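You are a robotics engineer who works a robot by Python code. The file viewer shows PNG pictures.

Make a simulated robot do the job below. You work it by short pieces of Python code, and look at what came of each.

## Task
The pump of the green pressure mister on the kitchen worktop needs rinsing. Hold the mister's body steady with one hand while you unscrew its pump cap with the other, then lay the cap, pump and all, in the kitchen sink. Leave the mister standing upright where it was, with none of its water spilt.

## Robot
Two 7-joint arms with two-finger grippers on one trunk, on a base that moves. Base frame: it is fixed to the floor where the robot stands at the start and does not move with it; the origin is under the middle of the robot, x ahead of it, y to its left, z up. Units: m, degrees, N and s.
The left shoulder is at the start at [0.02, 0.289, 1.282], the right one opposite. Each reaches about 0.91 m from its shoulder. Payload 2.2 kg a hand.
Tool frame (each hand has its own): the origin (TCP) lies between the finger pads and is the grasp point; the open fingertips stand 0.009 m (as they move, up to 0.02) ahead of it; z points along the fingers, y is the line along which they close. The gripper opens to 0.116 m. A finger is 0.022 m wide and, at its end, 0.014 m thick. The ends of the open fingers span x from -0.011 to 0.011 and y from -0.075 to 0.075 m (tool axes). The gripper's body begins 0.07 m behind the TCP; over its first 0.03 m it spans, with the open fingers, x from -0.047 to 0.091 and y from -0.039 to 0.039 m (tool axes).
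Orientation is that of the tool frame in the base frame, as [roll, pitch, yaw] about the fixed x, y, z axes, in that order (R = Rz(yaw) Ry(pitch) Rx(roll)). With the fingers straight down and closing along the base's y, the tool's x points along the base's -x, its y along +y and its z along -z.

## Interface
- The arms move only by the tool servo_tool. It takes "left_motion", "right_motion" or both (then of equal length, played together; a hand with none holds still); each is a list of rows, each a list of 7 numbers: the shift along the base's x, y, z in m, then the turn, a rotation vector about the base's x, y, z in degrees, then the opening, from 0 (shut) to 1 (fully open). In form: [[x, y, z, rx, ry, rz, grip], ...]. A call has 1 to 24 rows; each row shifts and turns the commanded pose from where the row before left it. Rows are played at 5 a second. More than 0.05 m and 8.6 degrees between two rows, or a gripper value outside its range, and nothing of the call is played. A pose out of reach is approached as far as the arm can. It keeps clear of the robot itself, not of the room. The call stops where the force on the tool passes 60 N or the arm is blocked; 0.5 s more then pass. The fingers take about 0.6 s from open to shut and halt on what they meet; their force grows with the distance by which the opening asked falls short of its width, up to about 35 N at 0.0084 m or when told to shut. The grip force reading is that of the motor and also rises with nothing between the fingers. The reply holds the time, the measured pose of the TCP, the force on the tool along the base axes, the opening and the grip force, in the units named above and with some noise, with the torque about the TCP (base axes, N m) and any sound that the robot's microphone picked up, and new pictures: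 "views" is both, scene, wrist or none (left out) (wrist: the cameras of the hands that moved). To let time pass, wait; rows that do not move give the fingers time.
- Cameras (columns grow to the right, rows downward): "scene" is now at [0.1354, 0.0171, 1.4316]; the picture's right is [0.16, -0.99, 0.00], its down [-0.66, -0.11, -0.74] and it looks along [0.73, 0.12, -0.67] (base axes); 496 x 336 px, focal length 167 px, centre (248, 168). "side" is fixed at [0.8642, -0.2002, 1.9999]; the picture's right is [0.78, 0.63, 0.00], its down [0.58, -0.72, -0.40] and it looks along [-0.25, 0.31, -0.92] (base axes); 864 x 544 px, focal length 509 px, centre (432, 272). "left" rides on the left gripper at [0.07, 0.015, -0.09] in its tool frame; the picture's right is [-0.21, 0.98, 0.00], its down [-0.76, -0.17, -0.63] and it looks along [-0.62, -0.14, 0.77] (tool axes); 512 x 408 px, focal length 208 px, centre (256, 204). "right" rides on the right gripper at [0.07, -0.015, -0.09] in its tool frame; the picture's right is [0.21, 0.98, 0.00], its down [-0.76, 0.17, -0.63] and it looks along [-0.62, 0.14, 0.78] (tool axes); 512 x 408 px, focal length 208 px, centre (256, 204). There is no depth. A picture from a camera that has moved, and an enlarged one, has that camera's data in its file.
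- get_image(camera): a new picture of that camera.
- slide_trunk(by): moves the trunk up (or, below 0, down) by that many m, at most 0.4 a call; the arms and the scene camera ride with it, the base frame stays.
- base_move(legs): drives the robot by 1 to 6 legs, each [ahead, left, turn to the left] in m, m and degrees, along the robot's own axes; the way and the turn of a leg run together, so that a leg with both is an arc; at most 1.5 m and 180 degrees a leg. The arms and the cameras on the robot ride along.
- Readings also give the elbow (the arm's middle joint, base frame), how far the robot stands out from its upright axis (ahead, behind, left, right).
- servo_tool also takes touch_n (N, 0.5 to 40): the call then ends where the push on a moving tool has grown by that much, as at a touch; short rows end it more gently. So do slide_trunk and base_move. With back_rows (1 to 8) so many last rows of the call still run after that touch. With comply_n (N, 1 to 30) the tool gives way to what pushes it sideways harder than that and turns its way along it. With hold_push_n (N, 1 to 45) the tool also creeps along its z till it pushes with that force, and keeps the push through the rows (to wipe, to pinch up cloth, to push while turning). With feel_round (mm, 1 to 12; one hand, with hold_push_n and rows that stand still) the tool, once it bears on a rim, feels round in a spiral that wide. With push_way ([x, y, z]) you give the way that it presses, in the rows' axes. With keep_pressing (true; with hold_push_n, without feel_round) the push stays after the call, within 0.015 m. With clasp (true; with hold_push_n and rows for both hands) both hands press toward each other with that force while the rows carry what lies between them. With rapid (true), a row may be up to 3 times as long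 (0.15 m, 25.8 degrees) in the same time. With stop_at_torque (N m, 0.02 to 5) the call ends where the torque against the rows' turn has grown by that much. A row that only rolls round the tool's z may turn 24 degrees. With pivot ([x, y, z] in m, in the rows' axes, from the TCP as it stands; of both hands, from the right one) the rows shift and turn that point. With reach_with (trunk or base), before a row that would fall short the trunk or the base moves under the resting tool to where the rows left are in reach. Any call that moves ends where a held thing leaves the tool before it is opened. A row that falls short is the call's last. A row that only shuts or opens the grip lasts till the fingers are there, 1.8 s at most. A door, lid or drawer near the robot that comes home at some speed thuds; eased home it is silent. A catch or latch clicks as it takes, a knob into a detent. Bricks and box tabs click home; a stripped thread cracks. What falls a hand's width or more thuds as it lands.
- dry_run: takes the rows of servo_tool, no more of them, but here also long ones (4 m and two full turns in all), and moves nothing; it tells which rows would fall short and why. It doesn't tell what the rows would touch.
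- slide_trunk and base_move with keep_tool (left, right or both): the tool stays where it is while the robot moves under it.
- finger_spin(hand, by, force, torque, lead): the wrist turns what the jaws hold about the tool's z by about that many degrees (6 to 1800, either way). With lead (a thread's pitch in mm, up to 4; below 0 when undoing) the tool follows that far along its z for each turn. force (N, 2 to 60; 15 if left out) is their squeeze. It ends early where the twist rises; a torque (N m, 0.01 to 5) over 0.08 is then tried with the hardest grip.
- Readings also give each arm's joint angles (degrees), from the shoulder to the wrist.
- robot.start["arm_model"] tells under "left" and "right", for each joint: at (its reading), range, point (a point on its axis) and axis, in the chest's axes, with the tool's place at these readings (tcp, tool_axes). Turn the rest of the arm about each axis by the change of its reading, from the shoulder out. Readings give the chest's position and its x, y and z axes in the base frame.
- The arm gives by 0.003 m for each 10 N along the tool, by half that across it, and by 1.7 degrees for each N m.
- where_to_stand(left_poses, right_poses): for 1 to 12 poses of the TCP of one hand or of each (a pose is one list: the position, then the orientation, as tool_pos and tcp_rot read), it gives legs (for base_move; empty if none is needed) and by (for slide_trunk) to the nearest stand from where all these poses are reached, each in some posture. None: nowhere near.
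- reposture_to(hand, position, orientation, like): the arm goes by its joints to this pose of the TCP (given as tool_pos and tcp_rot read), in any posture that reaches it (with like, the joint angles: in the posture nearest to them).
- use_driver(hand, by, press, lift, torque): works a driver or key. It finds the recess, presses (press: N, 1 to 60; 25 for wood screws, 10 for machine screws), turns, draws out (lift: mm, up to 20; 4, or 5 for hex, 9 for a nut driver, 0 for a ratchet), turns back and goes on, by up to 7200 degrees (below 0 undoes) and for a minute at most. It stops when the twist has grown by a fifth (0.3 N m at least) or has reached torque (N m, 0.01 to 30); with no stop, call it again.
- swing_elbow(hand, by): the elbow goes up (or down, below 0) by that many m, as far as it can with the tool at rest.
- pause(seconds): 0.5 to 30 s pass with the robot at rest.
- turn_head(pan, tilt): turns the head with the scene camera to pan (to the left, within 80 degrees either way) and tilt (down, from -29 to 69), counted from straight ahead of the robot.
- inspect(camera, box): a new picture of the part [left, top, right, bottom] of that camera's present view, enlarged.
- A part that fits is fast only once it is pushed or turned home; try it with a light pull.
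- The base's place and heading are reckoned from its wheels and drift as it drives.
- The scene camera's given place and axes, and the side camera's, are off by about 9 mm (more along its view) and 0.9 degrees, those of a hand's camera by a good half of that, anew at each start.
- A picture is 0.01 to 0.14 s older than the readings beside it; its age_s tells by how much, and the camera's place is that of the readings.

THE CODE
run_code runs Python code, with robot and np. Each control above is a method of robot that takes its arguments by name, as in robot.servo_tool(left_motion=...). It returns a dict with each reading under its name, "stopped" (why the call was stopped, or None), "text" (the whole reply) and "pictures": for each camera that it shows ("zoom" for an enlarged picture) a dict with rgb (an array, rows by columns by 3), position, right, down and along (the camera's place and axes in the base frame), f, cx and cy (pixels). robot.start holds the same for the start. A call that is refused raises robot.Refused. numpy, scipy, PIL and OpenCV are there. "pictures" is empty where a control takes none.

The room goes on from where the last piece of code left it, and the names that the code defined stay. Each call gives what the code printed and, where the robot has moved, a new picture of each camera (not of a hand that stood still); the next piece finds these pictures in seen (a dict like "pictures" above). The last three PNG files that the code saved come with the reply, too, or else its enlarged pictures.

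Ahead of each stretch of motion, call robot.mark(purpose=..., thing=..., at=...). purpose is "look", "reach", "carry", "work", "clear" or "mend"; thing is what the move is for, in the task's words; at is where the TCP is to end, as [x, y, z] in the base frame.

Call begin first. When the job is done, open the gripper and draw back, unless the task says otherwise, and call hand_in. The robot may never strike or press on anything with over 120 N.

Request:
begin()

```text
The code runs in /workdir/runs/start0.
clock: 0.0
left_tool_pos: [0.497, 0.4328, 1.3122]
left_tcp_rot: [-179.9, -0.1, -180.0]
left_force: [-0.9, 0.2, -0.7]
left_wrist_torque: [-0.03, -0.02, -0.03]
left_finger_gap: 0.1145
left_gripper_force: 0.1
left_joint angles: [155.9, -1.7, -24.9, 87.6, 12.0, -71.1, -26.3]
left_elbow: [0.1988, 0.2907, 1.603]
right_tool_pos: [0.4007, -0.0181, 1.315]
right_tcp_rot: [179.9, 0.0, 180.0]
right_force: [-0.6, -0.2, -0.4]
right_wrist_torque: [-0.01, 0.03, -0.01]
right_finger_gap: 0.1145
right_gripper_force: 0.0
right_joint angles: [155.2, 2.0, 49.6, 94.6, -21.1, -71.2, 53.5]
right_elbow: [0.1918, -0.2805, 1.6065]
trunk travel left (down, up): [-0.425, 0.065]
robot x, y, heading: [-0.0013, -0.0024, -0.2]
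stands out: [0.549, 0.274, 0.508, 0.359]
chest position: [0.0049, 0.0021, 1.2805]
chest axes: [[1.0, 0.0, -0.0036], [0.0, 1.0, -0.0015], [0.0036, 0.0015, 1.0]]
head pan, tilt: [9.2, 41.9]
at 0 s; pictures: scene, right, left, side
```

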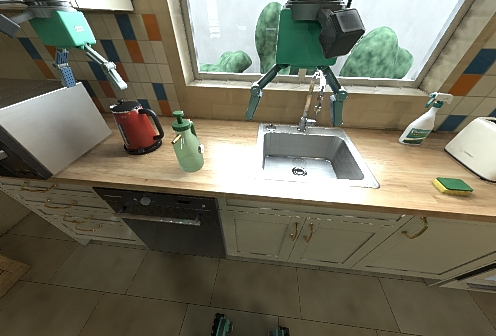

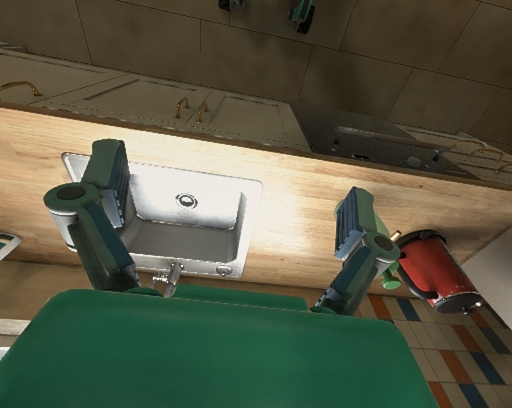

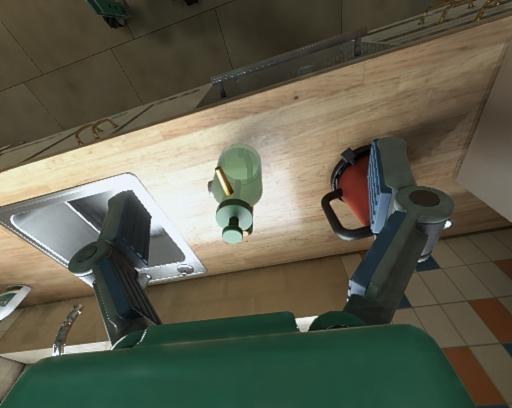

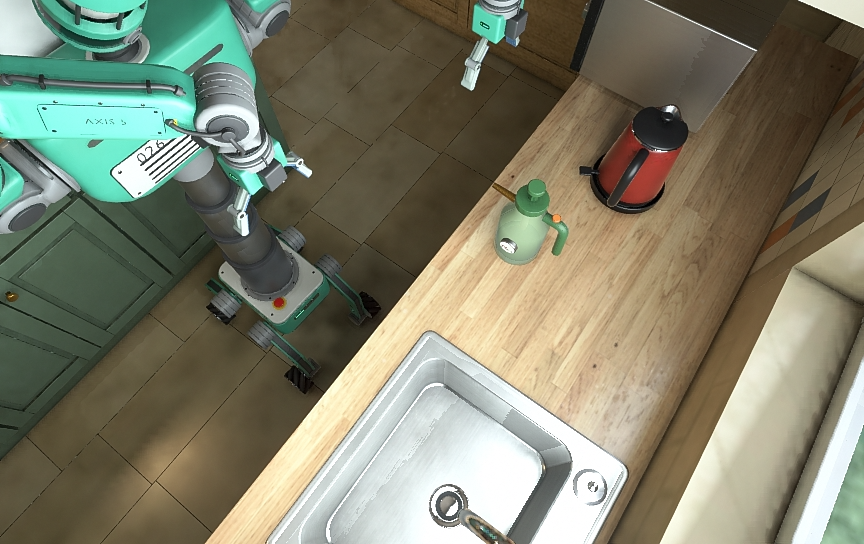

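```python
from PIL import Image
print(robot.start.keys())
for k,p in robot.start['pictures'].items():
    print(k,{a:(np.round(b,4) if a!='rgb' else b.shape) for a,b in p.items()})
Z={}
Z['side']=robot.inspect(camera='side',box=[470,160,600,280])['pictures']['zoom']
Z['scene']=robot.inspect(camera='scene',box=[155,100,225,180])['pictures']['zoom']
Z['left']=robot.inspect(camera='left',box=[185,135,285,255])['pictures']['zoom']
for k,p in Z.items():
    print(k,{a:(np.round(b,4) if a!='rgb' else b.shape) for a,b in p.items()})
print(robot.start['arm_model'])
```

```text
dict_keys(['stopped', 'text', 'clock', 'left_tool_pos', 'left_tcp_rot', 'left_force', 'left_wrist_torque', 'left_finger_gap', 'left_gripper_force', 'left_joint angles', 'left_elbow', 'right_tool_pos', 'right_tcp_rot', 'right_force', 'right_wrist_torque', 'right_finger_gap', 'right_gripper_force', 'right_joint angles', 'right_elbow', 'trunk travel left (down, up)', 'robot x, y, heading', 'stands out', 'chest position', 'chest axes', 'head pan, tilt', 'pictures', 'arm_model'])
scene {'position': array([0.1354, 0.0171, 1.4316]), 'right': array([ 0.1599, -0.9871,  0.001 ]), 'down': array([-0.6623, -0.108 , -0.7414]), 'along': array([ 0.732 ,  0.1179, -0.671 ]), 'f': np.float64(167.1), 'cx': np.float64(248.0), 'cy': np.float64(168.0), 'age_s': np.float64(0.041), 'rgb': (336, 496, 3)}
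right {'position': array([ 0.3314, -0.0329,  1.4048]), 'right': array([-2.152e-01,  9.765e-01, -7.000e-04]), 'down': array([0.7565, 0.1671, 0.6324]), 'along': array([ 0.6177,  0.1355, -0.7747]), 'f': np.float64(208.0), 'cx': np.float64(256.0), 'cy': np.float64(204.0), 'age_s': np.float64(0.039), 'rgb': (408, 512, 3)}
left {'position': array([0.4285, 0.4489, 1.4023]), 'right': array([ 0.2152,  0.9765, -0.0011]), 'down': array([ 0.757 , -0.1661,  0.632 ]), 'along': array([ 0.617 , -0.1369, -0.775 ]), 'f': np.float64(208.0), 'cx': np.float64(256.0), 'cy': np.float64(204.0), 'age_s': np.float64(0.045), 'rgb': (408, 512, 3)}
side {'position': array([ 0.8642, -0.2002,  1.9999]), 'right': array([0.7795, 0.6265, 0.    ]), 'down': array([ 0.5755, -0.7161, -0.3951]), 'along': array([-0.2475,  0.3079, -0.9187]), 'f': np.float64(509.1), 'cx': np.float64(432.0), 'cy': np.float64(272.0), 'age_s': np.float64(0.038), 'rgb': (544, 864, 3)}
side {'position': array([ 0.8642, -0.2002,  1.9999]), 'right': array([0.7795, 0.6265, 0.    ]), 'down': array([ 0.5755, -0.7161, -0.3951]), 'along': array([-0.2475,  0.3079, -0.9187]), 'f': np.float64(2307.8), 'cx': np.float64(-34.9), 'cy': np.float64(507.7), 'age_s': np.float64(0.038), 'rgb': (544, 864, 3)}
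scene {'position': array([0.1354, 0.0171, 1.4316]), 'right': array([ 0.1599, -0.9871,  0.001 ]), 'down': array([-0.6623, -0.108 , -0.7414]), 'along': array([ 0.732 ,  0.1179, -0.671 ]), 'f': np.float64(701.8), 'cx': np.float64(491.6), 'cy': np.float64(285.6), 'age_s': np.float64(0.041), 'rgb': (336, 496, 3)}
left {'position': array([0.4285, 0.4489, 1.4023]), 'right': array([ 0.2152,  0.9765, -0.0011]), 'down': array([ 0.757 , -0.1661,  0.632 ]), 'along': array([ 0.617 , -0.1369, -0.775 ]), 'f': np.float64(707.3), 'cx': np.float64(327.4), 'cy': np.float64(234.6), 'age_s': np.float64(0.045), 'rgb': (408, 512, 3)}
{'left': {'at': [155.86, -1.69, -24.91, 87.64, 12.04, -71.09, -26.31], 'range': [[-66.0, 170.0], [-23.0, 147.0], [-147.0, 147.0], [2.0, 144.0], [-164.0, 164.0], [-115.0, 115.0], [-172.0, 172.0]], 'point': [[0.0154, 0.2136, 0.0014], [0.0154, 0.2866, 0.0015], [0.0597, 0.2832, 0.1013], [0.1891, 0.2885, 0.3229], [0.2921, 0.3322, 0.3177], [0.4863, 0.4281, 0.2451], [0.4867, 0.4282, 0.1901]], 'axis': [[0.0, -1.0, -0.0015], [-0.914, -0.0006, 0.4057], [-0.4056, 0.031, -0.9135], [-0.3741, 0.9063, 0.1968], [-0.85, -0.42, 0.318], [0.4433, -0.8964, 0.001], [-0.0062, -0.0019, 1.0]], 'slides': [False, False, False, False, False, False, False], 'tcp': [0.4876, 0.4285, 0.0375], 'tool_axes': [[-1.0, -0.0001, -0.0062], [-0.0001, 1.0, 0.0019], [0.0062, 0.0019, -1.0]]}, 'right': {'at': [155.21, 1.99, 49.55, 94.58, -21.11, -71.22, 53.46], 'range': [[-66.0, 170.0], [-23.0, 147.0], [-147.0, 147.0], [2.0, 144.0], [-164.0, 164.0], [-115.0, 115.0], [-172.0, 172.0]], 'point': [[0.0154, -0.2176, 0.0008], [0.0154, -0.2906, 0.0006], [0.0608, -0.2945, 0.0999], [0.1856, -0.2799, 0.3238], [0.2609, -0.1972, 0.3175], [0.3901, -0.0233, 0.2451], [0.3905, -0.0232, 0.1901]], 'axis': [[0.0, -1.0, -0.0015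], [0.9093, 0.0006, -0.4161], [0.4158, -0.036, 0.9087], [-0.6827, 0.6478, 0.3381], [0.5658, 0.7614, -0.3165], [0.8034, -0.5954, 0.0039], [0.0065, 0.0023, -1.0]], 'slides': [False, False, False, False, False, False, False], 'tcp': [0.3915, -0.0228, 0.0375], 'tool_axes': [[-1.0, 0.0001, -0.0065], [0.0001, 1.0, 0.0023], [0.0065, 0.0023, -1.0]]}}
at 0 s; pictures: 002_zoom.png, 003_zoom.png, 004_zoom.png
```

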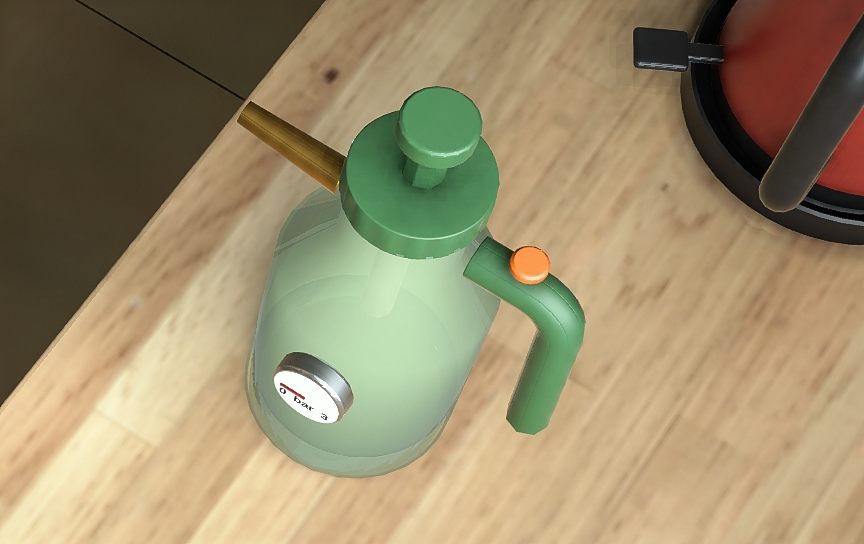

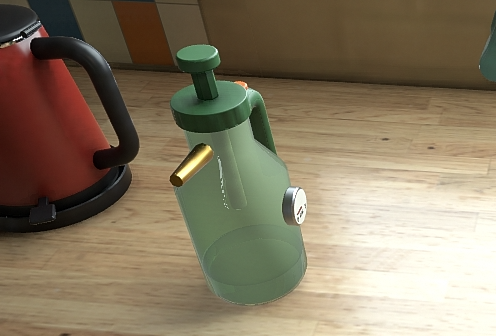

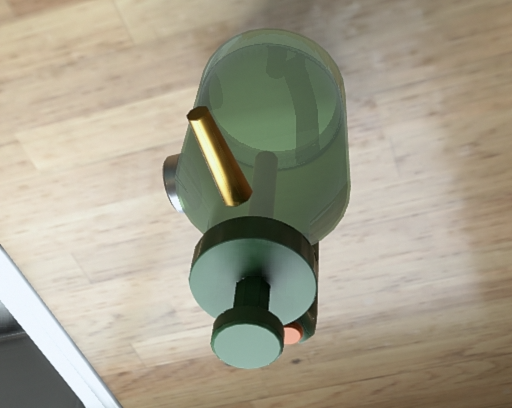

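```python
def ray(p,u,v):
    d=np.array(p['along'])+np.array(p['right'])*(u-p['cx'])/p['f']+np.array(p['down'])*(v-p['cy'])/p['f']
    return np.array(p['position']),d/np.linalg.norm(d)
def tri(obs):
    A=np.zeros((3,3));b=np.zeros(3)
    rs=[ray(*o) for o in obs]
    for o,d in rs:
        M=np.eye(3)-np.outer(d,d);A+=M;b+=M@o
    x=np.linalg.solve(A,b)
    return x,[round(float(np.linalg.norm(np.cross(x-o,d))),4) for o,d in rs]
def proj(p,X):
    d=np.array(X)-p['position'];z=d@p['along']
    return np.array([p['cx']+p['f']*(d@p['right'])/z,p['cy']+p['f']*(d@p['down'])/z])
def onz(p,u,v,z):
    o,d=ray(p,u,v);return o+d*(z-o[2])/d[2]
np.set_printoptions(precision=4,suppress=True)
print('knob top',tri([(Z['side'],440,121),(Z['scene'],198,53),(Z['left'],246,345)]))
print('cap top',tri([(Z['side'],421,173),(Z['scene'],208,97),(Z['left'],252,282)]))
print('nozzle tip',tri([(Z['side'],243,112),(Z['scene'],176,181),(Z['left'],197,113)]))
print('orange',tri([(Z['side'],530,262),(Z['scene'],240,84),(Z['left'],290,335)]))
print('gauge',tri([(Z['side'],307,394),(Z['scene'],301,206)]))
g=robot.inspect(camera='side',box=[493,232,523,260])['pictures']['zoom']
g2=robot.inspect(camera='scene',box=[160,104,212,178])['pictures']['zoom']
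g3=robot.inspect(camera='side',box=[250,310,660,544])['pictures']['zoom']
```

```text
knob top (array([0.6791, 0.3547, 1.1656]), [0.0094, 0.011, 0.0028])
cap top (array([0.6777, 0.3554, 1.1234]), [0.0105, 0.0125, 0.0041])
nozzle tip (array([0.5881, 0.3501, 1.0926]), [0.0107, 0.0119, 0.0036])
orange (array([0.7397, 0.3583, 1.1061]), [0.0096, 0.0111, 0.0026])
gauge (array([0.6848, 0.2936, 1.0054]), [0.0105, 0.0105])
at 0 s; pictures: 005_zoom.png, 006_zoom.png, 007_zoom.png
```

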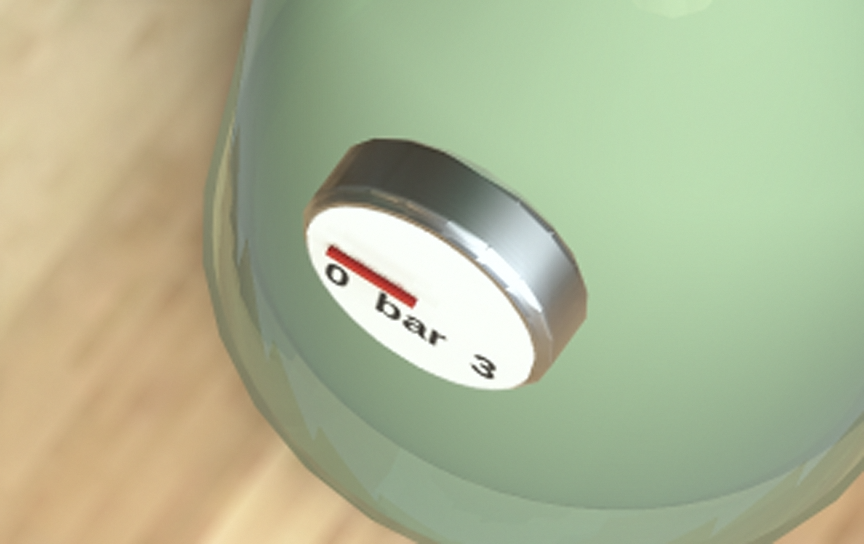

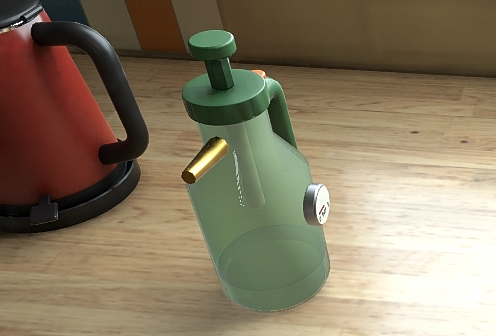

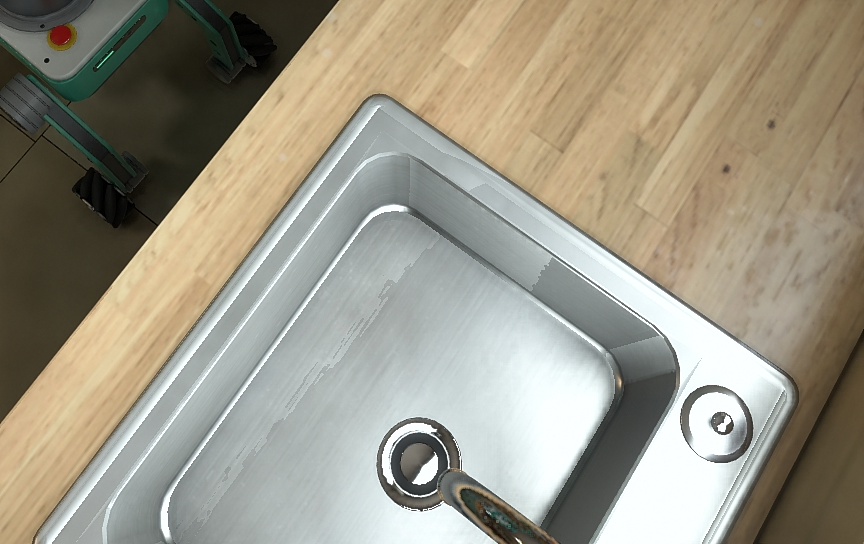

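```python
import cv2
def rect(p,C,ex,ey,half,n=600):
    s=np.linspace(-half,half,n)
    X=C+s[None,:,None]*ex-s[:,None,None]*ey
    d=X-p['position'];z=d@p['along']
    u=p['cx']+p['f']*(d@p['right'])/z;v=p['cy']+p['f']*(d@p['down'])/z
    return cv2.remap(np.ascontiguousarray(p['rgb']),u.astype('f'),v.astype('f'),cv2.INTER_CUBIC)
o,d=ray(g,421,297);C=o+d*(1.0054-o[2])/d[2]
a=np.radians(4)
im=rect(g,C,np.array([np.cos(a),np.sin(a),0]),np.array([0,0,1.]),0.025)
Image.fromarray(im).save('dial.png')
P=robot.start['pictures']
gz=robot.inspect(camera='scene',box=[190,142,207,158])['pictures']['zoom']
Image.fromarray(gz['rgb']).save('dial2.png')
sz=robot.inspect(camera='scene',box=[240,60,400,200])['pictures']['zoom']
Image.fromarray(sz['rgb']).save('sink.png')
```

```text
at 0 s; pictures: dial.png, dial2.png, sink.png
```

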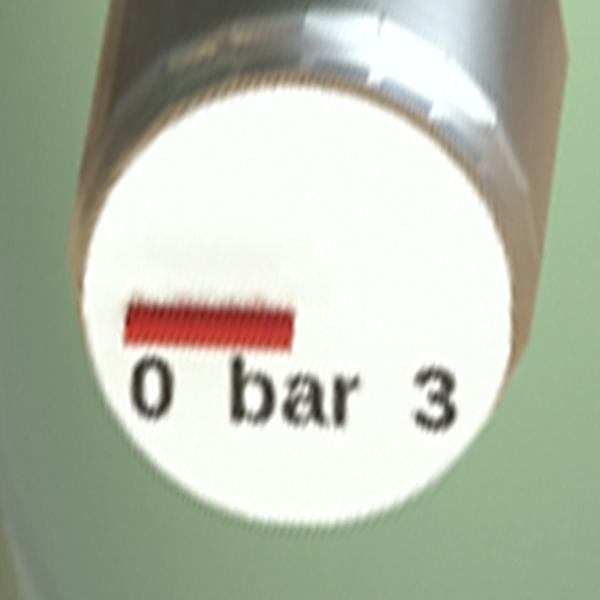

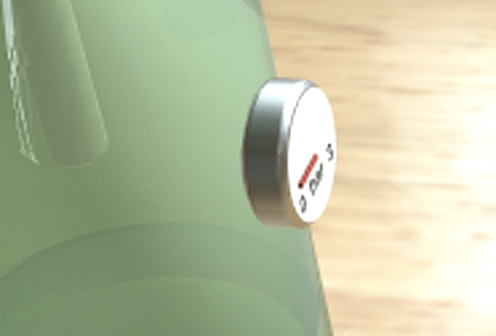

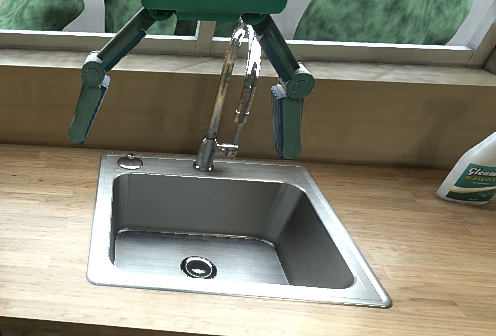

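```python
Z['right']=robot.inspect(camera='right',box=[350,210,470,320])['pictures']['zoom']
Z['rsink']=robot.inspect(camera='right',box=[50,130,280,310])['pictures']['zoom']
Z['lsink']=robot.inspect(camera='left',box=[0,150,220,330])['pictures']['zoom']
```

```text
at 0 s; pictures: 010_zoom.png, 011_zoom.png, 012_zoom.png
```

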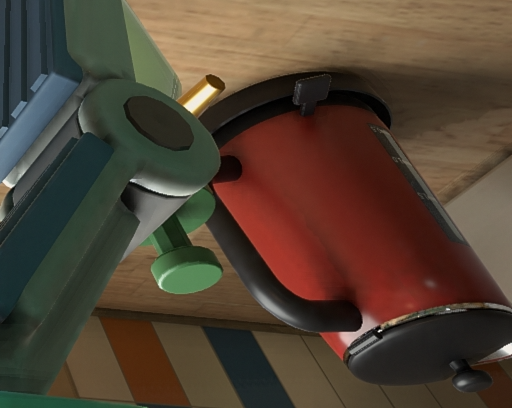

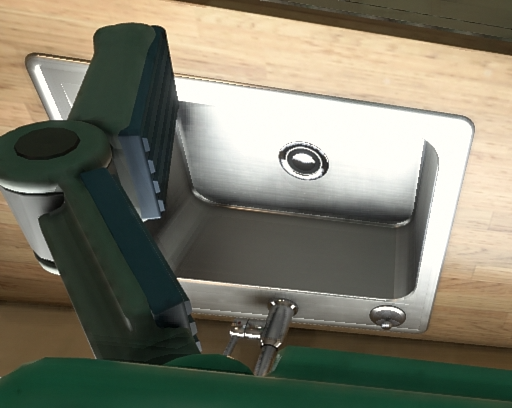

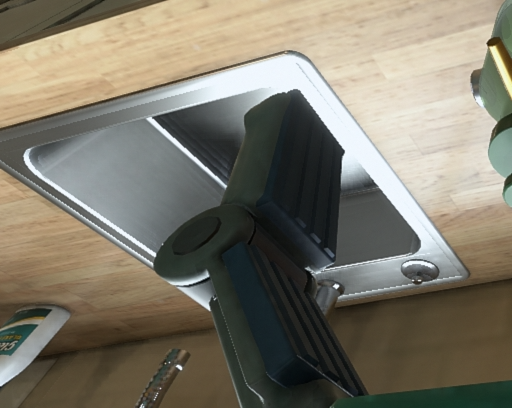

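```python
from scipy.optimize import least_squares
from scipy.spatial.transform import Rotation as Rot
obs={
 'knob':[('side',Z['side'],440,121),('scene',Z['scene'],198,53),('left',Z['left'],246,345),('right',Z['right'],190,277)],
 'cap':[('side',Z['side'],421,173),('scene',Z['scene'],208,97),('left',Z['left'],252,282)],
 'nozzle':[('side',Z['side'],243,112),('scene',Z['scene'],176,181),('left',Z['left'],197,113),('right',Z['right'],215,82)],
 'orange':[('side',Z['side'],530,262),('scene',Z['scene'],240,84),('left',Z['left'],290,335)],
 'gauge':[('side',g,421,297),('scene',gz,311,155)],
 'sinkNL':[('side',g3,378,95),('scene',sz,88,282),('right',Z['rsink'],472,120),('left',Z['lsink'],296,52)],
 'sinkFL':[('side',g3,798,393),('scene',sz,102,153),('right',Z['rsink'],427,332),('left',Z['lsink'],469,275)],
 'sinkNR':[('scene',sz,391,305),('right',Z['rsink'],28,55)],
 'drain':[('side',g3,419,464),('scene',sz,198,267),('right',Z['rsink'],303,161)],
 'plugknob':[('side',g3,722,423),('scene',sz,130,155),('right',Z['rsink'],386,324),('left',Z['lsink'],418,280)],
 'kswitch':[('side',Z['side'],660,48),('scene',Z['scene'],43,213),('right',Z['right'],312,89)],
}
cams=['side','scene','left','right'];names=list(obs)
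def adj(p,c):
    R=Rot.from_rotvec(c[3:]).as_matrix();q=dict(p)
    q['position']=p['position']+c[:3]
    for k in('right','down','along'):q[k]=R@p[k]
    return q
def res(x):
    C=x[:24].reshape(4,6);X=x[24:].reshape(-1,3);r=[]
    for i,n in enumerate(names):
        for c,p,u,v in obs[n]:
            q=adj(p,C[cams.index(c)])
            r+=list((proj(q,X[i])-[u,v])/ (2.5 if n not in('sinkNL','sinkFL','sinkNR','kswitch') else 3.5))
    for j,c in enumerate(cams):
        s=1 if j<2 else .55
        r+=list(C[j,:3]/(0.006*s))+list(C[j,3:]/(np.radians(.6)*s))
    return np.array(r)
x0=np.r_[np.zeros(24),np.concatenate([tri([o[1:] for o in obs[n]])[0] for n in names])]
sol=least_squares(res,x0)
CC=dict(zip(cams,sol.x[:24].reshape(4,6)))
for c in cams:print(c,CC[c][:3],np.degrees(CC[c][3:]))
PT=dict(zip(names,sol.x[24:].reshape(-1,3)))
for n in names:print(n,PT[n])
print(np.round(sol.fun,1))
```

```text
side [-0.0004  0.0014  0.0005] [0.2917 0.286  0.0296]
scene [-0.0017 -0.0051 -0.0006] [-0.5973  0.1342 -0.4922]
left [ 0.0023 -0.0005 -0.0011] [ 0.1276 -0.1344  0.0203]
right [-0.0016  0.0016  0.0011] [0.0998 0.0253 0.2259]
knob [0.679  0.353  1.1654]
cap [0.6777 0.3535 1.1227]
nozzle [0.5884 0.3483 1.0921]
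orange [0.7387 0.3565 1.1058]
gauge [0.6813 0.2887 1.0059]
sinkNL [0.6451 0.0569 0.9096]
sinkFL [1.1441 0.0824 0.9039]
sinkNR [ 0.6637 -0.457   0.9171]
drain [ 0.9067 -0.1929  0.7383]
plugknob [1.0961 0.0075 0.9306]
kswitch [0.6976 0.6116 0.9471]
[ 0.   0.2 -0.3 -0.3 -0.1 -0.3  0.   0.2 -0.3 -0.1  0.3  0.3  0.4  0.4
 -0.1  0.   0.4 -0.1  0.1  0.2  0.3 -0.3  0.5  0.1 -0.9  0.1 -0.8 -0.2
  0.  -0.   0.1  0.  -1.  -0.4  0.6 -0.2 -0.1  0.3  1.   0.1  0.2 -0.4
  0.4  0.1 -0.9 -0.4  0.3  0.3 -0.2  0.1 -0.1  0.   0.  -0.   0.4  0.1
  0.2  0.1  0.   0.1  0.4  0.1  0.5  0.2 -0.2 -0.2 -0.   0.1 -0.1 -0.2
  0.  -0.1 -0.1  0.2  0.1  0.5  0.5  0.  -0.3 -0.9 -0.1 -1.   0.2 -0.8
  0.7 -0.1 -0.3  0.4 -0.4  0.1 -0.5  0.5  0.3  0.3  0.1  0.7]
at 0 s; pictures: none, as the robot has not moved
```

```python
from PIL import ImageDraw
def overlay(p,rings,fn,scale=2,pts=[]):
    im=Image.fromarray(p['rgb']).resize((p['rgb'].shape[1]*scale,p['rgb'].shape[0]*scale),Image.BICUBIC)
    dr=ImageDraw.Draw(im)
    for (cx,cy,z,r,col) in rings:
        t=np.linspace(0,2*np.pi,60)
        L=[tuple(proj(p,[cx+r*np.cos(a),cy+r*np.sin(a),z])*scale) for a in t]
        dr.line(L,fill=col,width=1)
    for X in pts:
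        u,v=proj(p,X)*scale;dr.ellipse([u-3,v-3,u+3,v+3],outline='red')
    im.save(fn)
cx,cy=0.6783,0.3533
rings=[(cx,cy,1.1654,0.02,'red'),(cx,cy,1.153,0.02,'red'),(cx,cy,1.1227,0.033,'yellow'),(cx,cy,1.103,0.033,'yellow'),(cx,cy,0.908,0.053,'blue'),(cx,cy,1.03,0.053,'cyan'),(cx,cy,1.0,0.008,'magenta')]
overlay(adj(Z['side'],CC['side']),rings,'o1.png',1)
overlay(adj(g2,CC['scene']),rings,'o2.png')
overlay(adj(Z['left'],CC['left']),rings,'o3.png')
```

```text
at 0 s; pictures: o1.png, o2.png, o3.png
```

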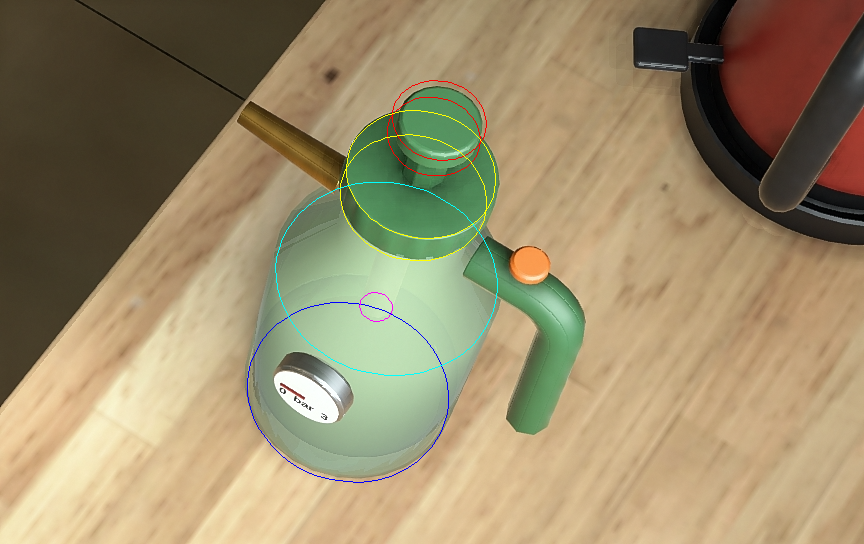

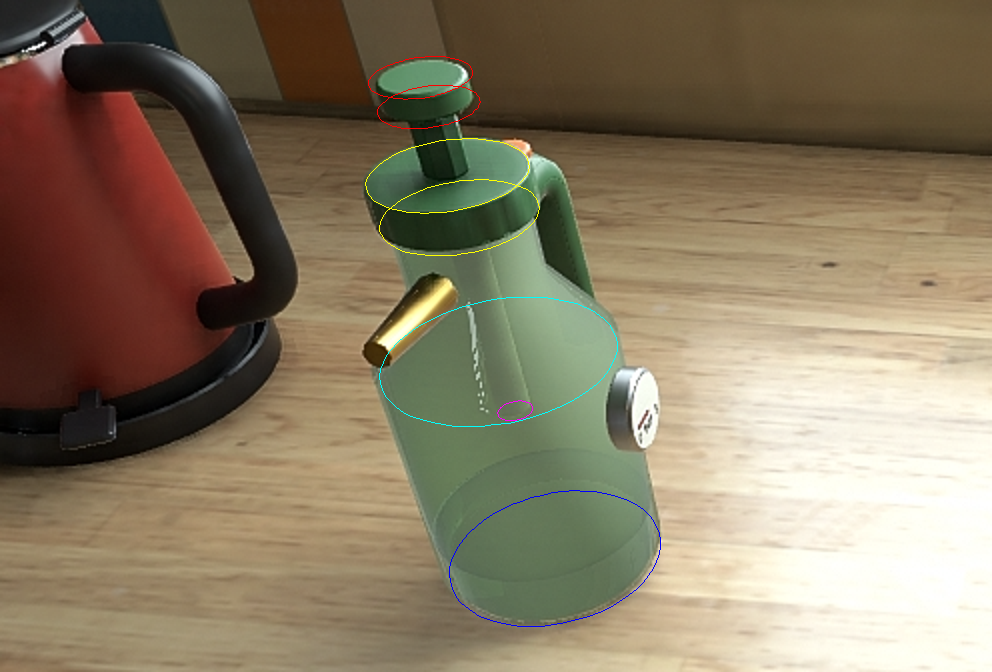

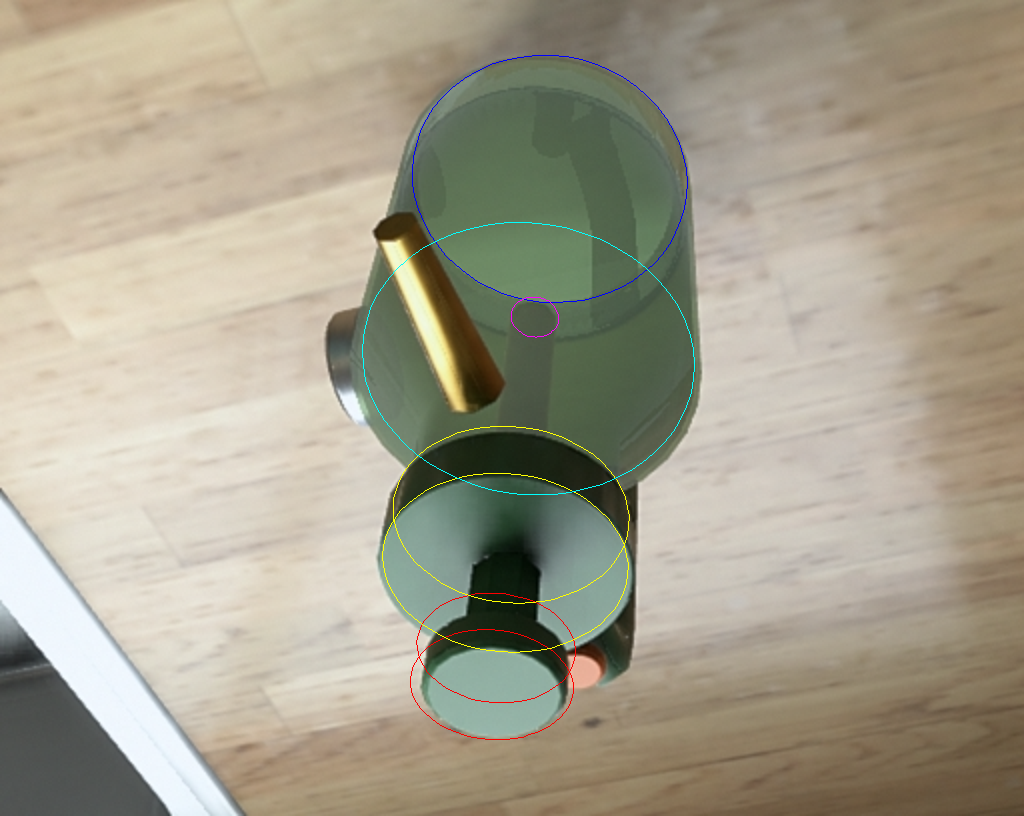

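```python
S3=adj(g3,CC['side']);SZ=adj(sz,CC['scene']);RS=adj(Z['rsink'],CC['right']);LS=adj(Z['lsink'],CC['left'])
zt=0.912;zf=0.742
print('inner top',[onz(S3,u,v,zt) for u,v in[(402,153),(672,350),(660,430),(600,520),(360,172),(125,490),(540,243)]])
print('inner top scene',[onz(SZ,u,v,zt) for u,v in[(118,176),(297,184),(352,285),(117,268),(113,220),(325,235)]])
print('floor',[onz(S3,u,v,zf) for u,v in[(395,208),(612,362),(600,425),(360,228),(168,500),(500,275)]])
print('floor scene',[onz(SZ,u,v,zf) for u,v in[(120,231),(268,240),(288,280)]])
print('worktop edge',[onz(S3,u,v,0.91) for u,v in[(336,0),(0,425)]])
print('tap base',tri([(SZ,203,167),(RS,284,305),(LS,335,287)]))
print('spout end',tri([(SZ,241,120),(LS,180,353)]))
SS=adj(P['side'],CC['side']);SC=adj(P['scene'],CC['scene'])
print('kettle',tri([(SS,671,113),(adj(Z['right'],CC['right']),472,382)]), onz(SS,627,185,0.92))
print('front wheels',onz(SS,370,305,0.04),onz(SS,300,380,0.04), 'base box',onz(SS,328,283,0.25),onz(SS,278,325,0.25))
# rectify the mister on planes through its axis, facing each camera
ax=np.array([0.6783,0.3533,1.04])
ims=[]
for p in [adj(g2,CC['scene']),adj(Z['left'],CC['left']),adj(Z['side'],CC['side'])]:
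    v=ax-p['position'];v[2]=0;D=np.linalg.norm(v);v/=D;ex=np.array([v[1],-v[0],0])
    im=rect(p,ax,ex,np.array([0,0,1.]),0.16,n=961)[:,240:721].copy()
    for k in range(-7,8):
        cv2.line(im,(240+30*k,0),(240+30*k,8 if k%5 else 20),(255,0,0),1)
    for s in(-1,1):
        r=0.055*D/np.sqrt(D*D-0.055**2);u=int(round(240+s*r*3000))
        for y in range(400,900,20):cv2.line(im,(u,y),(u,y+6),(255,0,0),1)
    for z in np.arange(0.9,1.2,0.02):
        y=int(480-(z-1.04)*3000);cv2.line(im,(0,y),(15,y),(255,0,0),1);cv2.putText(im,'%.2f'%z,(17,y+4),0,0.35,(255,0,0))
    ims.append(im)
Image.fromarray(np.hstack(ims)).save('prof.png')
```

```text
inner top [array([0.7075, 0.0246, 0.912 ]), array([1.0286, 0.0365, 0.912 ]), array([ 1.0581, -0.0303,  0.912 ]), array([ 1.0567, -0.1275,  0.912 ]), array([ 0.6863, -0.0178,  0.912 ]), array([ 0.7047, -0.3793,  0.912 ]), array([0.8713, 0.0394, 0.912 ])]
inner top scene [array([1.0183, 0.0339, 0.912 ]), array([ 1.0551, -0.4012,  0.912 ]), array([ 0.7102, -0.4131,  0.912 ]), array([0.6855, 0.0114, 0.912 ]), array([0.8341, 0.0312, 0.912 ]), array([ 0.8555, -0.4086,  0.912 ])]
floor [array([0.7173, 0.0033, 0.742 ]), array([1.0095, 0.0211, 0.742 ]), array([ 1.0353, -0.0404,  0.742 ]), array([ 0.7   , -0.0402,  0.742 ]), array([ 0.7218, -0.3859,  0.742 ]), array([0.8578, 0.0188, 0.742 ])]
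floor scene [array([1.0161, 0.0141, 0.742 ]), array([ 1.0432, -0.3855,  0.742 ]), array([ 0.8917, -0.4031,  0.742 ])]
worktop edge [array([0.5448, 0.1133, 0.91  ]), array([ 0.5747, -0.4136,  0.91  ])]
tap base (array([ 1.1268, -0.1855,  0.8988]), [0.0009, 0.0013, 0.0021])
spout end (array([ 0.9251, -0.1934,  1.1139]), [0.0017, 0.0017])
kettle (array([0.7947, 0.6932, 1.1466]), [0.0031, 0.0031]) [0.7977 0.6611 0.92  ]
front wheels [0.2187 0.1963 0.04  ] [ 0.2125 -0.2018  0.04  ] base box [0.1083 0.1211 0.25  ] [ 0.081  -0.1102  0.25  ]
at 0 s; pictures: prof.png
```

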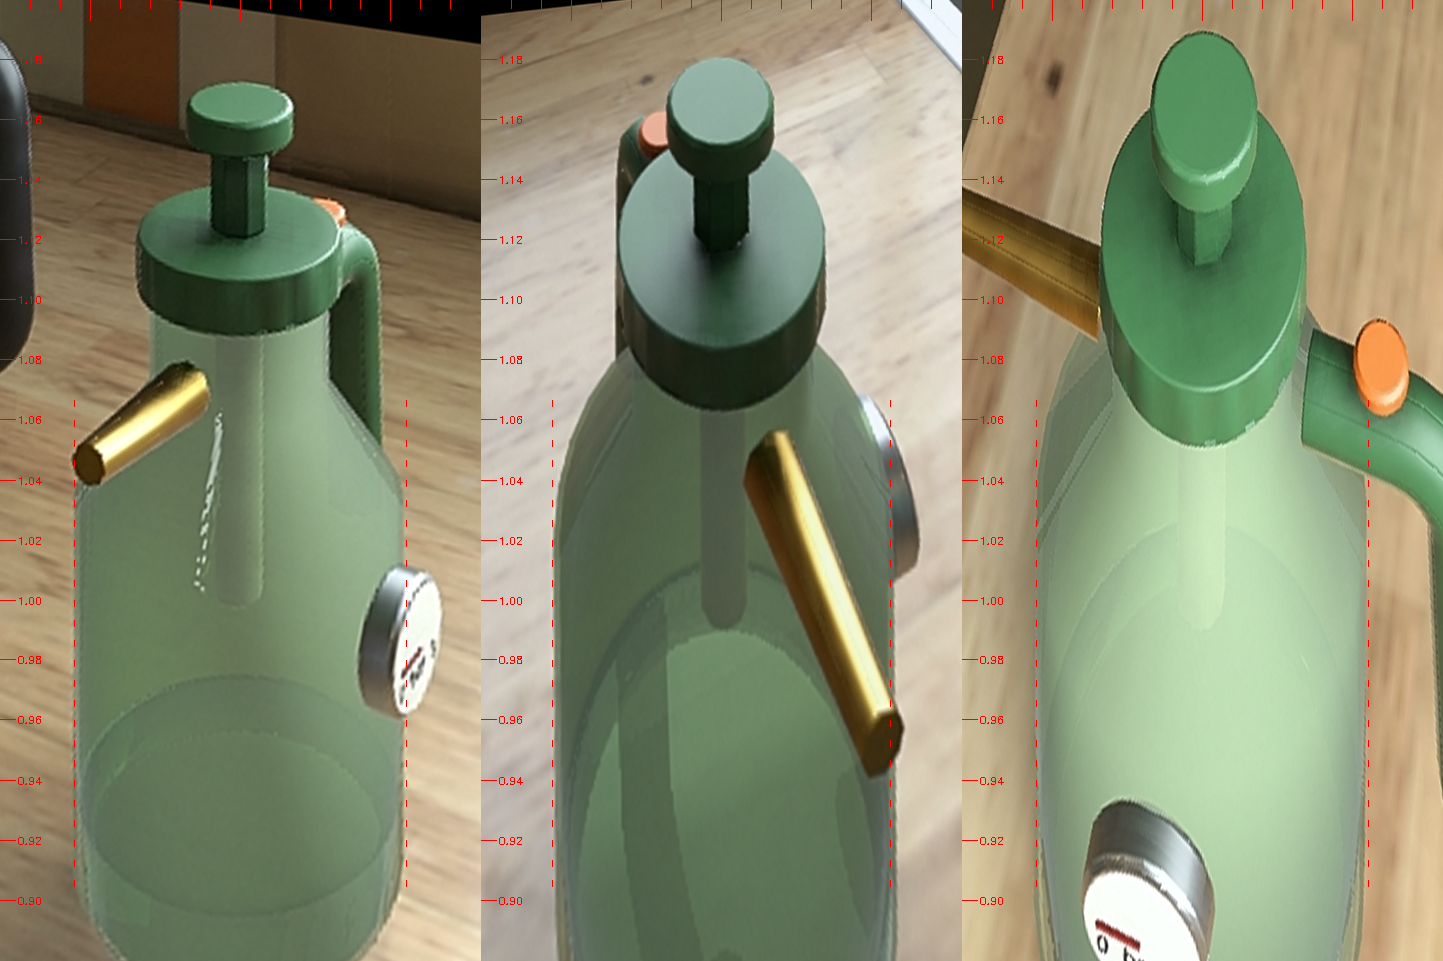

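```python
def Rm(rpy): return Rot.from_euler('xyz',rpy,degrees=True).as_matrix()
st=robot.start
RL=Rm(st['left_tcp_rot']);TL=np.array(st['left_tool_pos'])
pl=P['left']
im=rect(pl,TL+RL@np.array([0.011,0,-0.03]),RL[:,1],RL[:,2],0.09,n=901)
for k in range(-9,10):
    cv2.line(im,(450+50*k,0),(450+50*k,12),(255,0,0),1);cv2.line(im,(0,450+50*k),(12,450+50*k),(255,0,0),1)
cv2.circle(im,(450,300),275,(255,255,0),1);cv2.circle(im,(450,300),3,(255,0,0),-1)
Image.fromarray(im).save('fing.png')
a=robot.inspect(camera='scene',box=[230,0,380,135])['pictures']['zoom']
Image.fromarray(a['rgb']).resize((992,672)).save('fing2.png')
a=robot.inspect(camera='side',box=[100,30,330,250])['pictures']['zoom']
Image.fromarray(a['rgb']).save('fing3.png')
```

```text
at 0 s; pictures: fing.png, fing2.png, fing3.png
```

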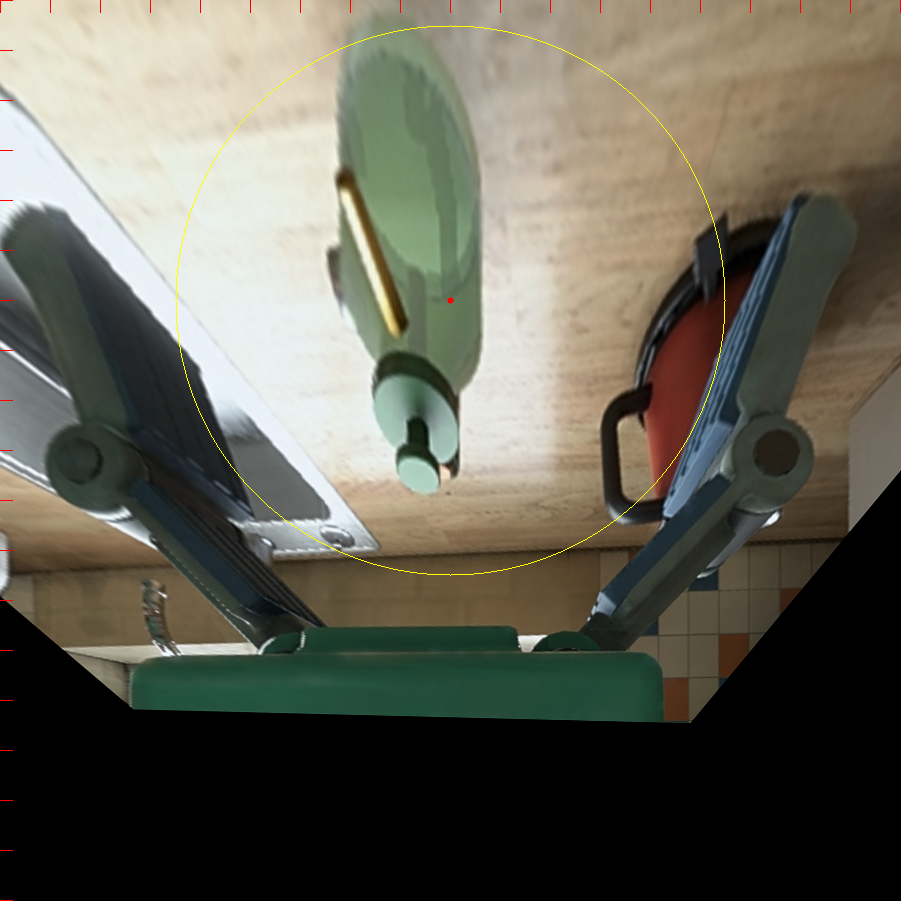

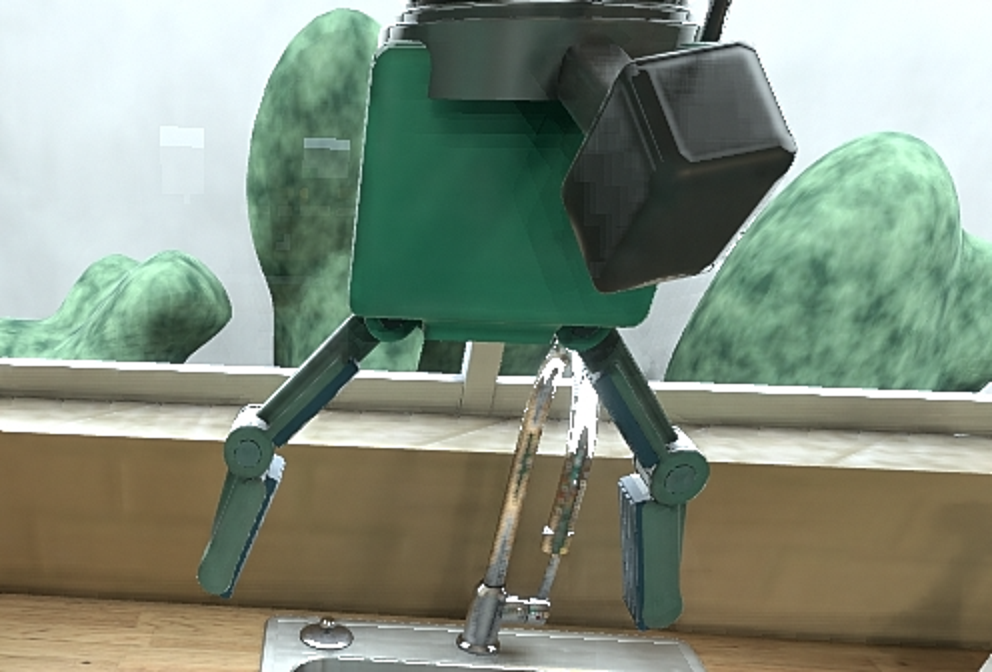

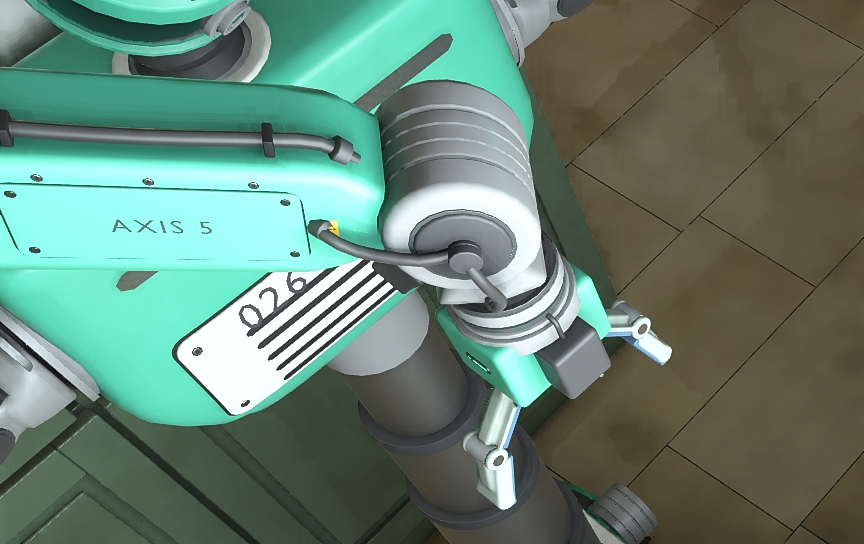

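```python
from scipy.spatial.transform import Slerp
def tool(az,pitch,cam_up):
    a,p=np.radians([az,pitch]);z=np.array([np.cos(a)*np.cos(p),np.sin(a)*np.cos(p),-np.sin(p)])
    up=np.array([np.cos(a)*np.sin(p),np.sin(a)*np.sin(p),np.cos(p)])
    x=up if cam_up else -up
    return np.column_stack([x,np.cross(z,x),z])
def down(phi): return tool(phi,90,True)   # fingers down, camera at azimuth phi
def rpy(R): return Rot.from_matrix(R).as_euler('xyz',degrees=True)
def rows_from(Ps,Rs,Gs):
    out=[]
    for i in range(1,len(Ps)):
        out.append([*map(float,Ps[i]-Ps[i-1]),*map(float,Rot.from_matrix(Rs[i]@Rs[i-1].T).as_rotvec(degrees=True)),float(Gs[i])])
    return out
def ease(n,k=0.6):
    t=np.linspace(0,1,n+1);return (1-k)*t+k*(t*t*(3-2*t))
def bez(pts,s):
    pts=[np.array(p,float) for p in pts]
    while len(pts)>1: pts=[(1-s)*a+s*b for a,b in zip(pts[:-1],pts[1:])]
    return pts[0]
def path(pts,R0,R1,g0,g1,n,k=0.6):
    s=ease(n,k);sl=Slerp([0,1],Rot.from_matrix([R0,R1]))
    return rows_from([bez(pts,t) for t in s],[sl(min(t,1)).as_matrix() for t in s],[g0+(g1-g0)*t for t in s])
def chk(rows):
    r=np.array(rows);return len(r),round(np.linalg.norm(r[:,:3],axis=1).max(),4),round(np.linalg.norm(r[:,3:6],axis=1).max(),2)
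M=np.array([0.6783,0.3533])
RR=Rm(st['right_tcp_rot']);TR=np.array(st['right_tool_pos'])
for sh in ([0.22,0.2,0],):
    sh=np.array(sh)
    Rg=tool(-52,22,False);G=np.r_[M,1.005]-sh
    ah=np.array([np.cos(np.radians(-52)),np.sin(np.radians(-52)),0])
    pre=G-0.09*ah+[0,0,0.01]
    L=path([TL,pre-0.05*ah+[0,0,0.1],pre],RL,Rg,1,1,16)+path([pre,G],Rg,Rg,1,1,4)
    C=np.r_[M,1.128]-sh
    Rr=path([TR,C+[0,0,0.16],C+[0,0,0.1]],RR,down(90),1,.75,16)+path([C+[0,0,0.1],C],down(90),down(90),.75,.75,4)
    print(chk(L),chk(Rr))
    r=robot.dry_run(left_motion=L,right_motion=Rr);print(r['text']);print(r.keys())
    r=robot.dry_run(right_motion=Rr+[[0,0,0,0,0,100,0]]*3+[[0,0,0.14,0,0,0,0]]);print(r['text'])
print(onz(SS,578,75,0.92),onz(SS,700,128,0.92))
```

```text
(20, np.float64(0.0342), np.float64(6.78)) (20, np.float64(0.0306), np.float64(7.29))
every row is in reach
dict_keys(['stopped', 'text', 'every row is in reach', 'pictures'])
every row is in reach
[0.5075 0.8926 0.92  ] [0.8579 0.9377 0.92  ]
at 0 s; pictures: scene, side
```

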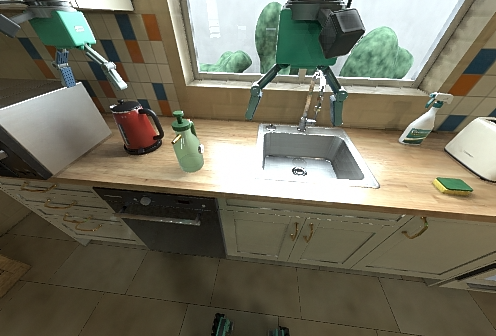

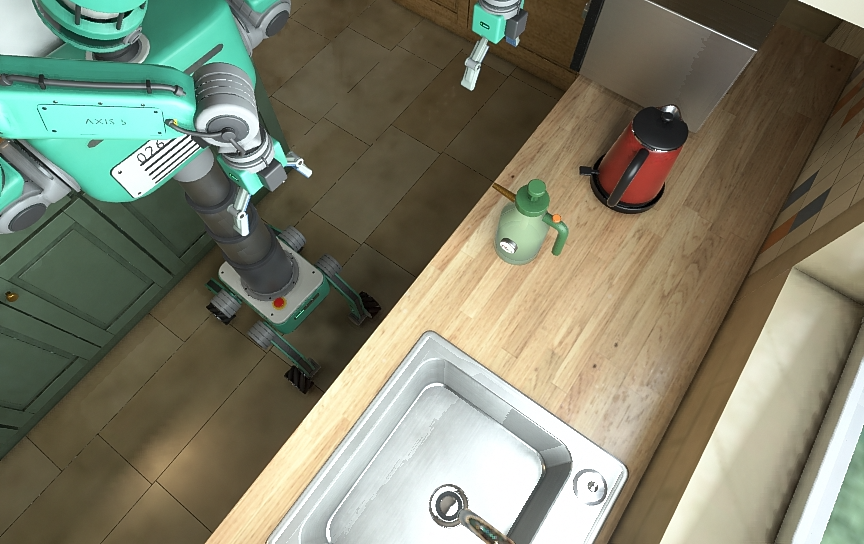

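```python
def onx(p,u,v,x):
    o,d=ray(p,u,v);return o+d*(x-o[0])/d[0]
print('cupboard corner',[onx(SC,133,11,x) for x in(1.16,1.2)], [onz(SS,u,v,1.40) for u,v in[(787,0),(864,42)]])
a=robot.inspect(camera='scene',box=[0,0,180,120])['pictures']['zoom']
Image.fromarray(a['rgb']).resize((992,672)).save('a.png')
AM=st['arm_model']
def fk(h,q):
    m=AM[h];R=np.eye(3);t=np.zeros(3);pts=[]
    for i in range(7):
        p=np.array(m['point'][i]);ax=np.array(m['axis'][i]);ax=ax/np.linalg.norm(ax)
        pts.append(R@p+t)
        Ri=Rot.from_rotvec(ax*np.radians(q[i]-m['at'][i])).as_matrix()
        t=R@(p-Ri@p)+t;R=R@Ri
    return R@np.array(m['tcp'])+t,R@np.array(m['tool_axes']).T,np.array(pts)
def ik(h,q0,p,R,chest,w=0.0005):
    lo,hi=np.array(AM[h]['range']).T
    def f(q):
        t,Rq,_=fk(h,q)
        return np.r_[(t+chest-p)*10,Rot.from_matrix(Rq@R.T).as_rotvec()*2,w*(q-q0)]
    s=least_squares(f,np.clip(q0,lo+2.1,hi-2.1),bounds=(lo+2,hi-2));return s.x,np.abs(s.fun[:6]).max()
def sim(h,q,p,R,rows,chest,every=2):
    q=np.array(q,float)
    for i,r in enumerate(rows):
        p=p+r[:3];R=Rot.from_rotvec(r[3:6],degrees=True).as_matrix()@R
        q,e=ik(h,q,p,R,chest);pts=fk(h,q)[2]+chest
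        if i%every==every-1 or i==len(rows)-1:print(i,np.round(q),round(e,3),'tcp',np.round(p,2),'elbow',np.round(pts[3],2),'wrist',np.round(pts[5],2))
    return q
ch=np.array(st['chest position'])+[0.22,0.2,0]
qL=sim('left',st['left_joint angles'],TL+[.22,.2,0],RL,L,ch)
qR=sim('right',st['right_joint angles'],TR+[.22,.2,0],RR,Rr,ch,4)
```

```text
cupboard corner [array([1.16  , 0.7401, 1.4413]), array([1.2   , 0.7685, 1.4417])] [array([0.8505, 0.7687, 1.4   ]), array([0.9861, 0.7543, 1.4   ])]
1 [159.  -1. -22.  98.  14. -60. -30.] 0.0 tcp [0.7  0.61 1.28] elbow [0.39 0.49 1.61] wrist [0.68 0.62 1.49]
3 [165.   2. -16. 113.  17. -44. -37.] 0.0 tcp [0.67 0.57 1.24] elbow [0.36 0.51 1.63] wrist [0.63 0.6  1.44]
5 [168.  13.  -9. 128.  19. -23. -45.] 0.0 tcp [0.65 0.53 1.19] elbow [0.35 0.57 1.62] wrist [0.58 0.58 1.38]
7 [164.  30.  -3. 138.  13.  -0. -54.] 0.0 tcp [0.63 0.5  1.14] elbow [0.36 0.67 1.57] wrist [0.54 0.57 1.31]
9 [152.  48.   3. 142.  -1.  14. -61.] 0.027 tcp [0.62 0.47 1.09] elbow [0.38 0.76 1.48] wrist [0.51 0.57 1.24]
11 [135.  61.  12. 142. -18.  21. -67.] 0.0 tcp [0.62 0.44 1.06] elbow [0.39 0.8  1.39] wrist [0.5  0.57 1.18]
13 [115.  69.  26. 137. -38.  20. -64.] 0.0 tcp [0.62 0.43 1.03] elbow [0.38 0.82 1.32] wrist [0.5  0.57 1.12]
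15 [101.  71.  38. 133. -58.  19. -53.] 0.0 tcp [0.62 0.42 1.01] elbow [0.38 0.83 1.28] wrist [0.5  0.58 1.09]
17 [ 99.  60.  40. 130. -51.  25. -54.] 0.0 tcp [0.65 0.39 1.01] elbow [0.44 0.79 1.29] wrist [0.53 0.54 1.09]
19 [ 97.  51.  42. 126. -46.  28. -53.] 0.0 tcp [0.68 0.35 1.  ] elbow [0.49 0.76 1.29] wrist [0.56 0.5  1.08]
3 [152.  -9.  47.  83. -15. -72.  68.] 0.0 tcp [0.64 0.24 1.3 ] elbow [ 0.43 -0.01  1.59] wrist [0.64 0.24 1.51]
7 [146. -21.  44.  67. -10. -75.  94.] 0.0 tcp [0.66 0.31 1.28] elbow [0.44 0.06 1.55] wrist [0.66 0.31 1.49]
11 [133. -21.  56.  59. -28. -79. 132.] 0.0 tcp [0.68 0.35 1.25] elbow [0.49 0.07 1.5 ] wrist [0.68 0.35 1.46]
15 [129. -21.  58.  59. -33. -78. 152.] 0.0 tcp [0.68 0.35 1.23] elbow [0.51 0.07 1.48] wrist [0.68 0.35 1.44]
19 [121. -21.  56.  65. -41. -69. 157.] 0.0 tcp [0.68 0.35 1.13] elbow [0.53 0.07 1.44] wrist [0.68 0.35 1.34]
at 0 s; pictures: a.png
```

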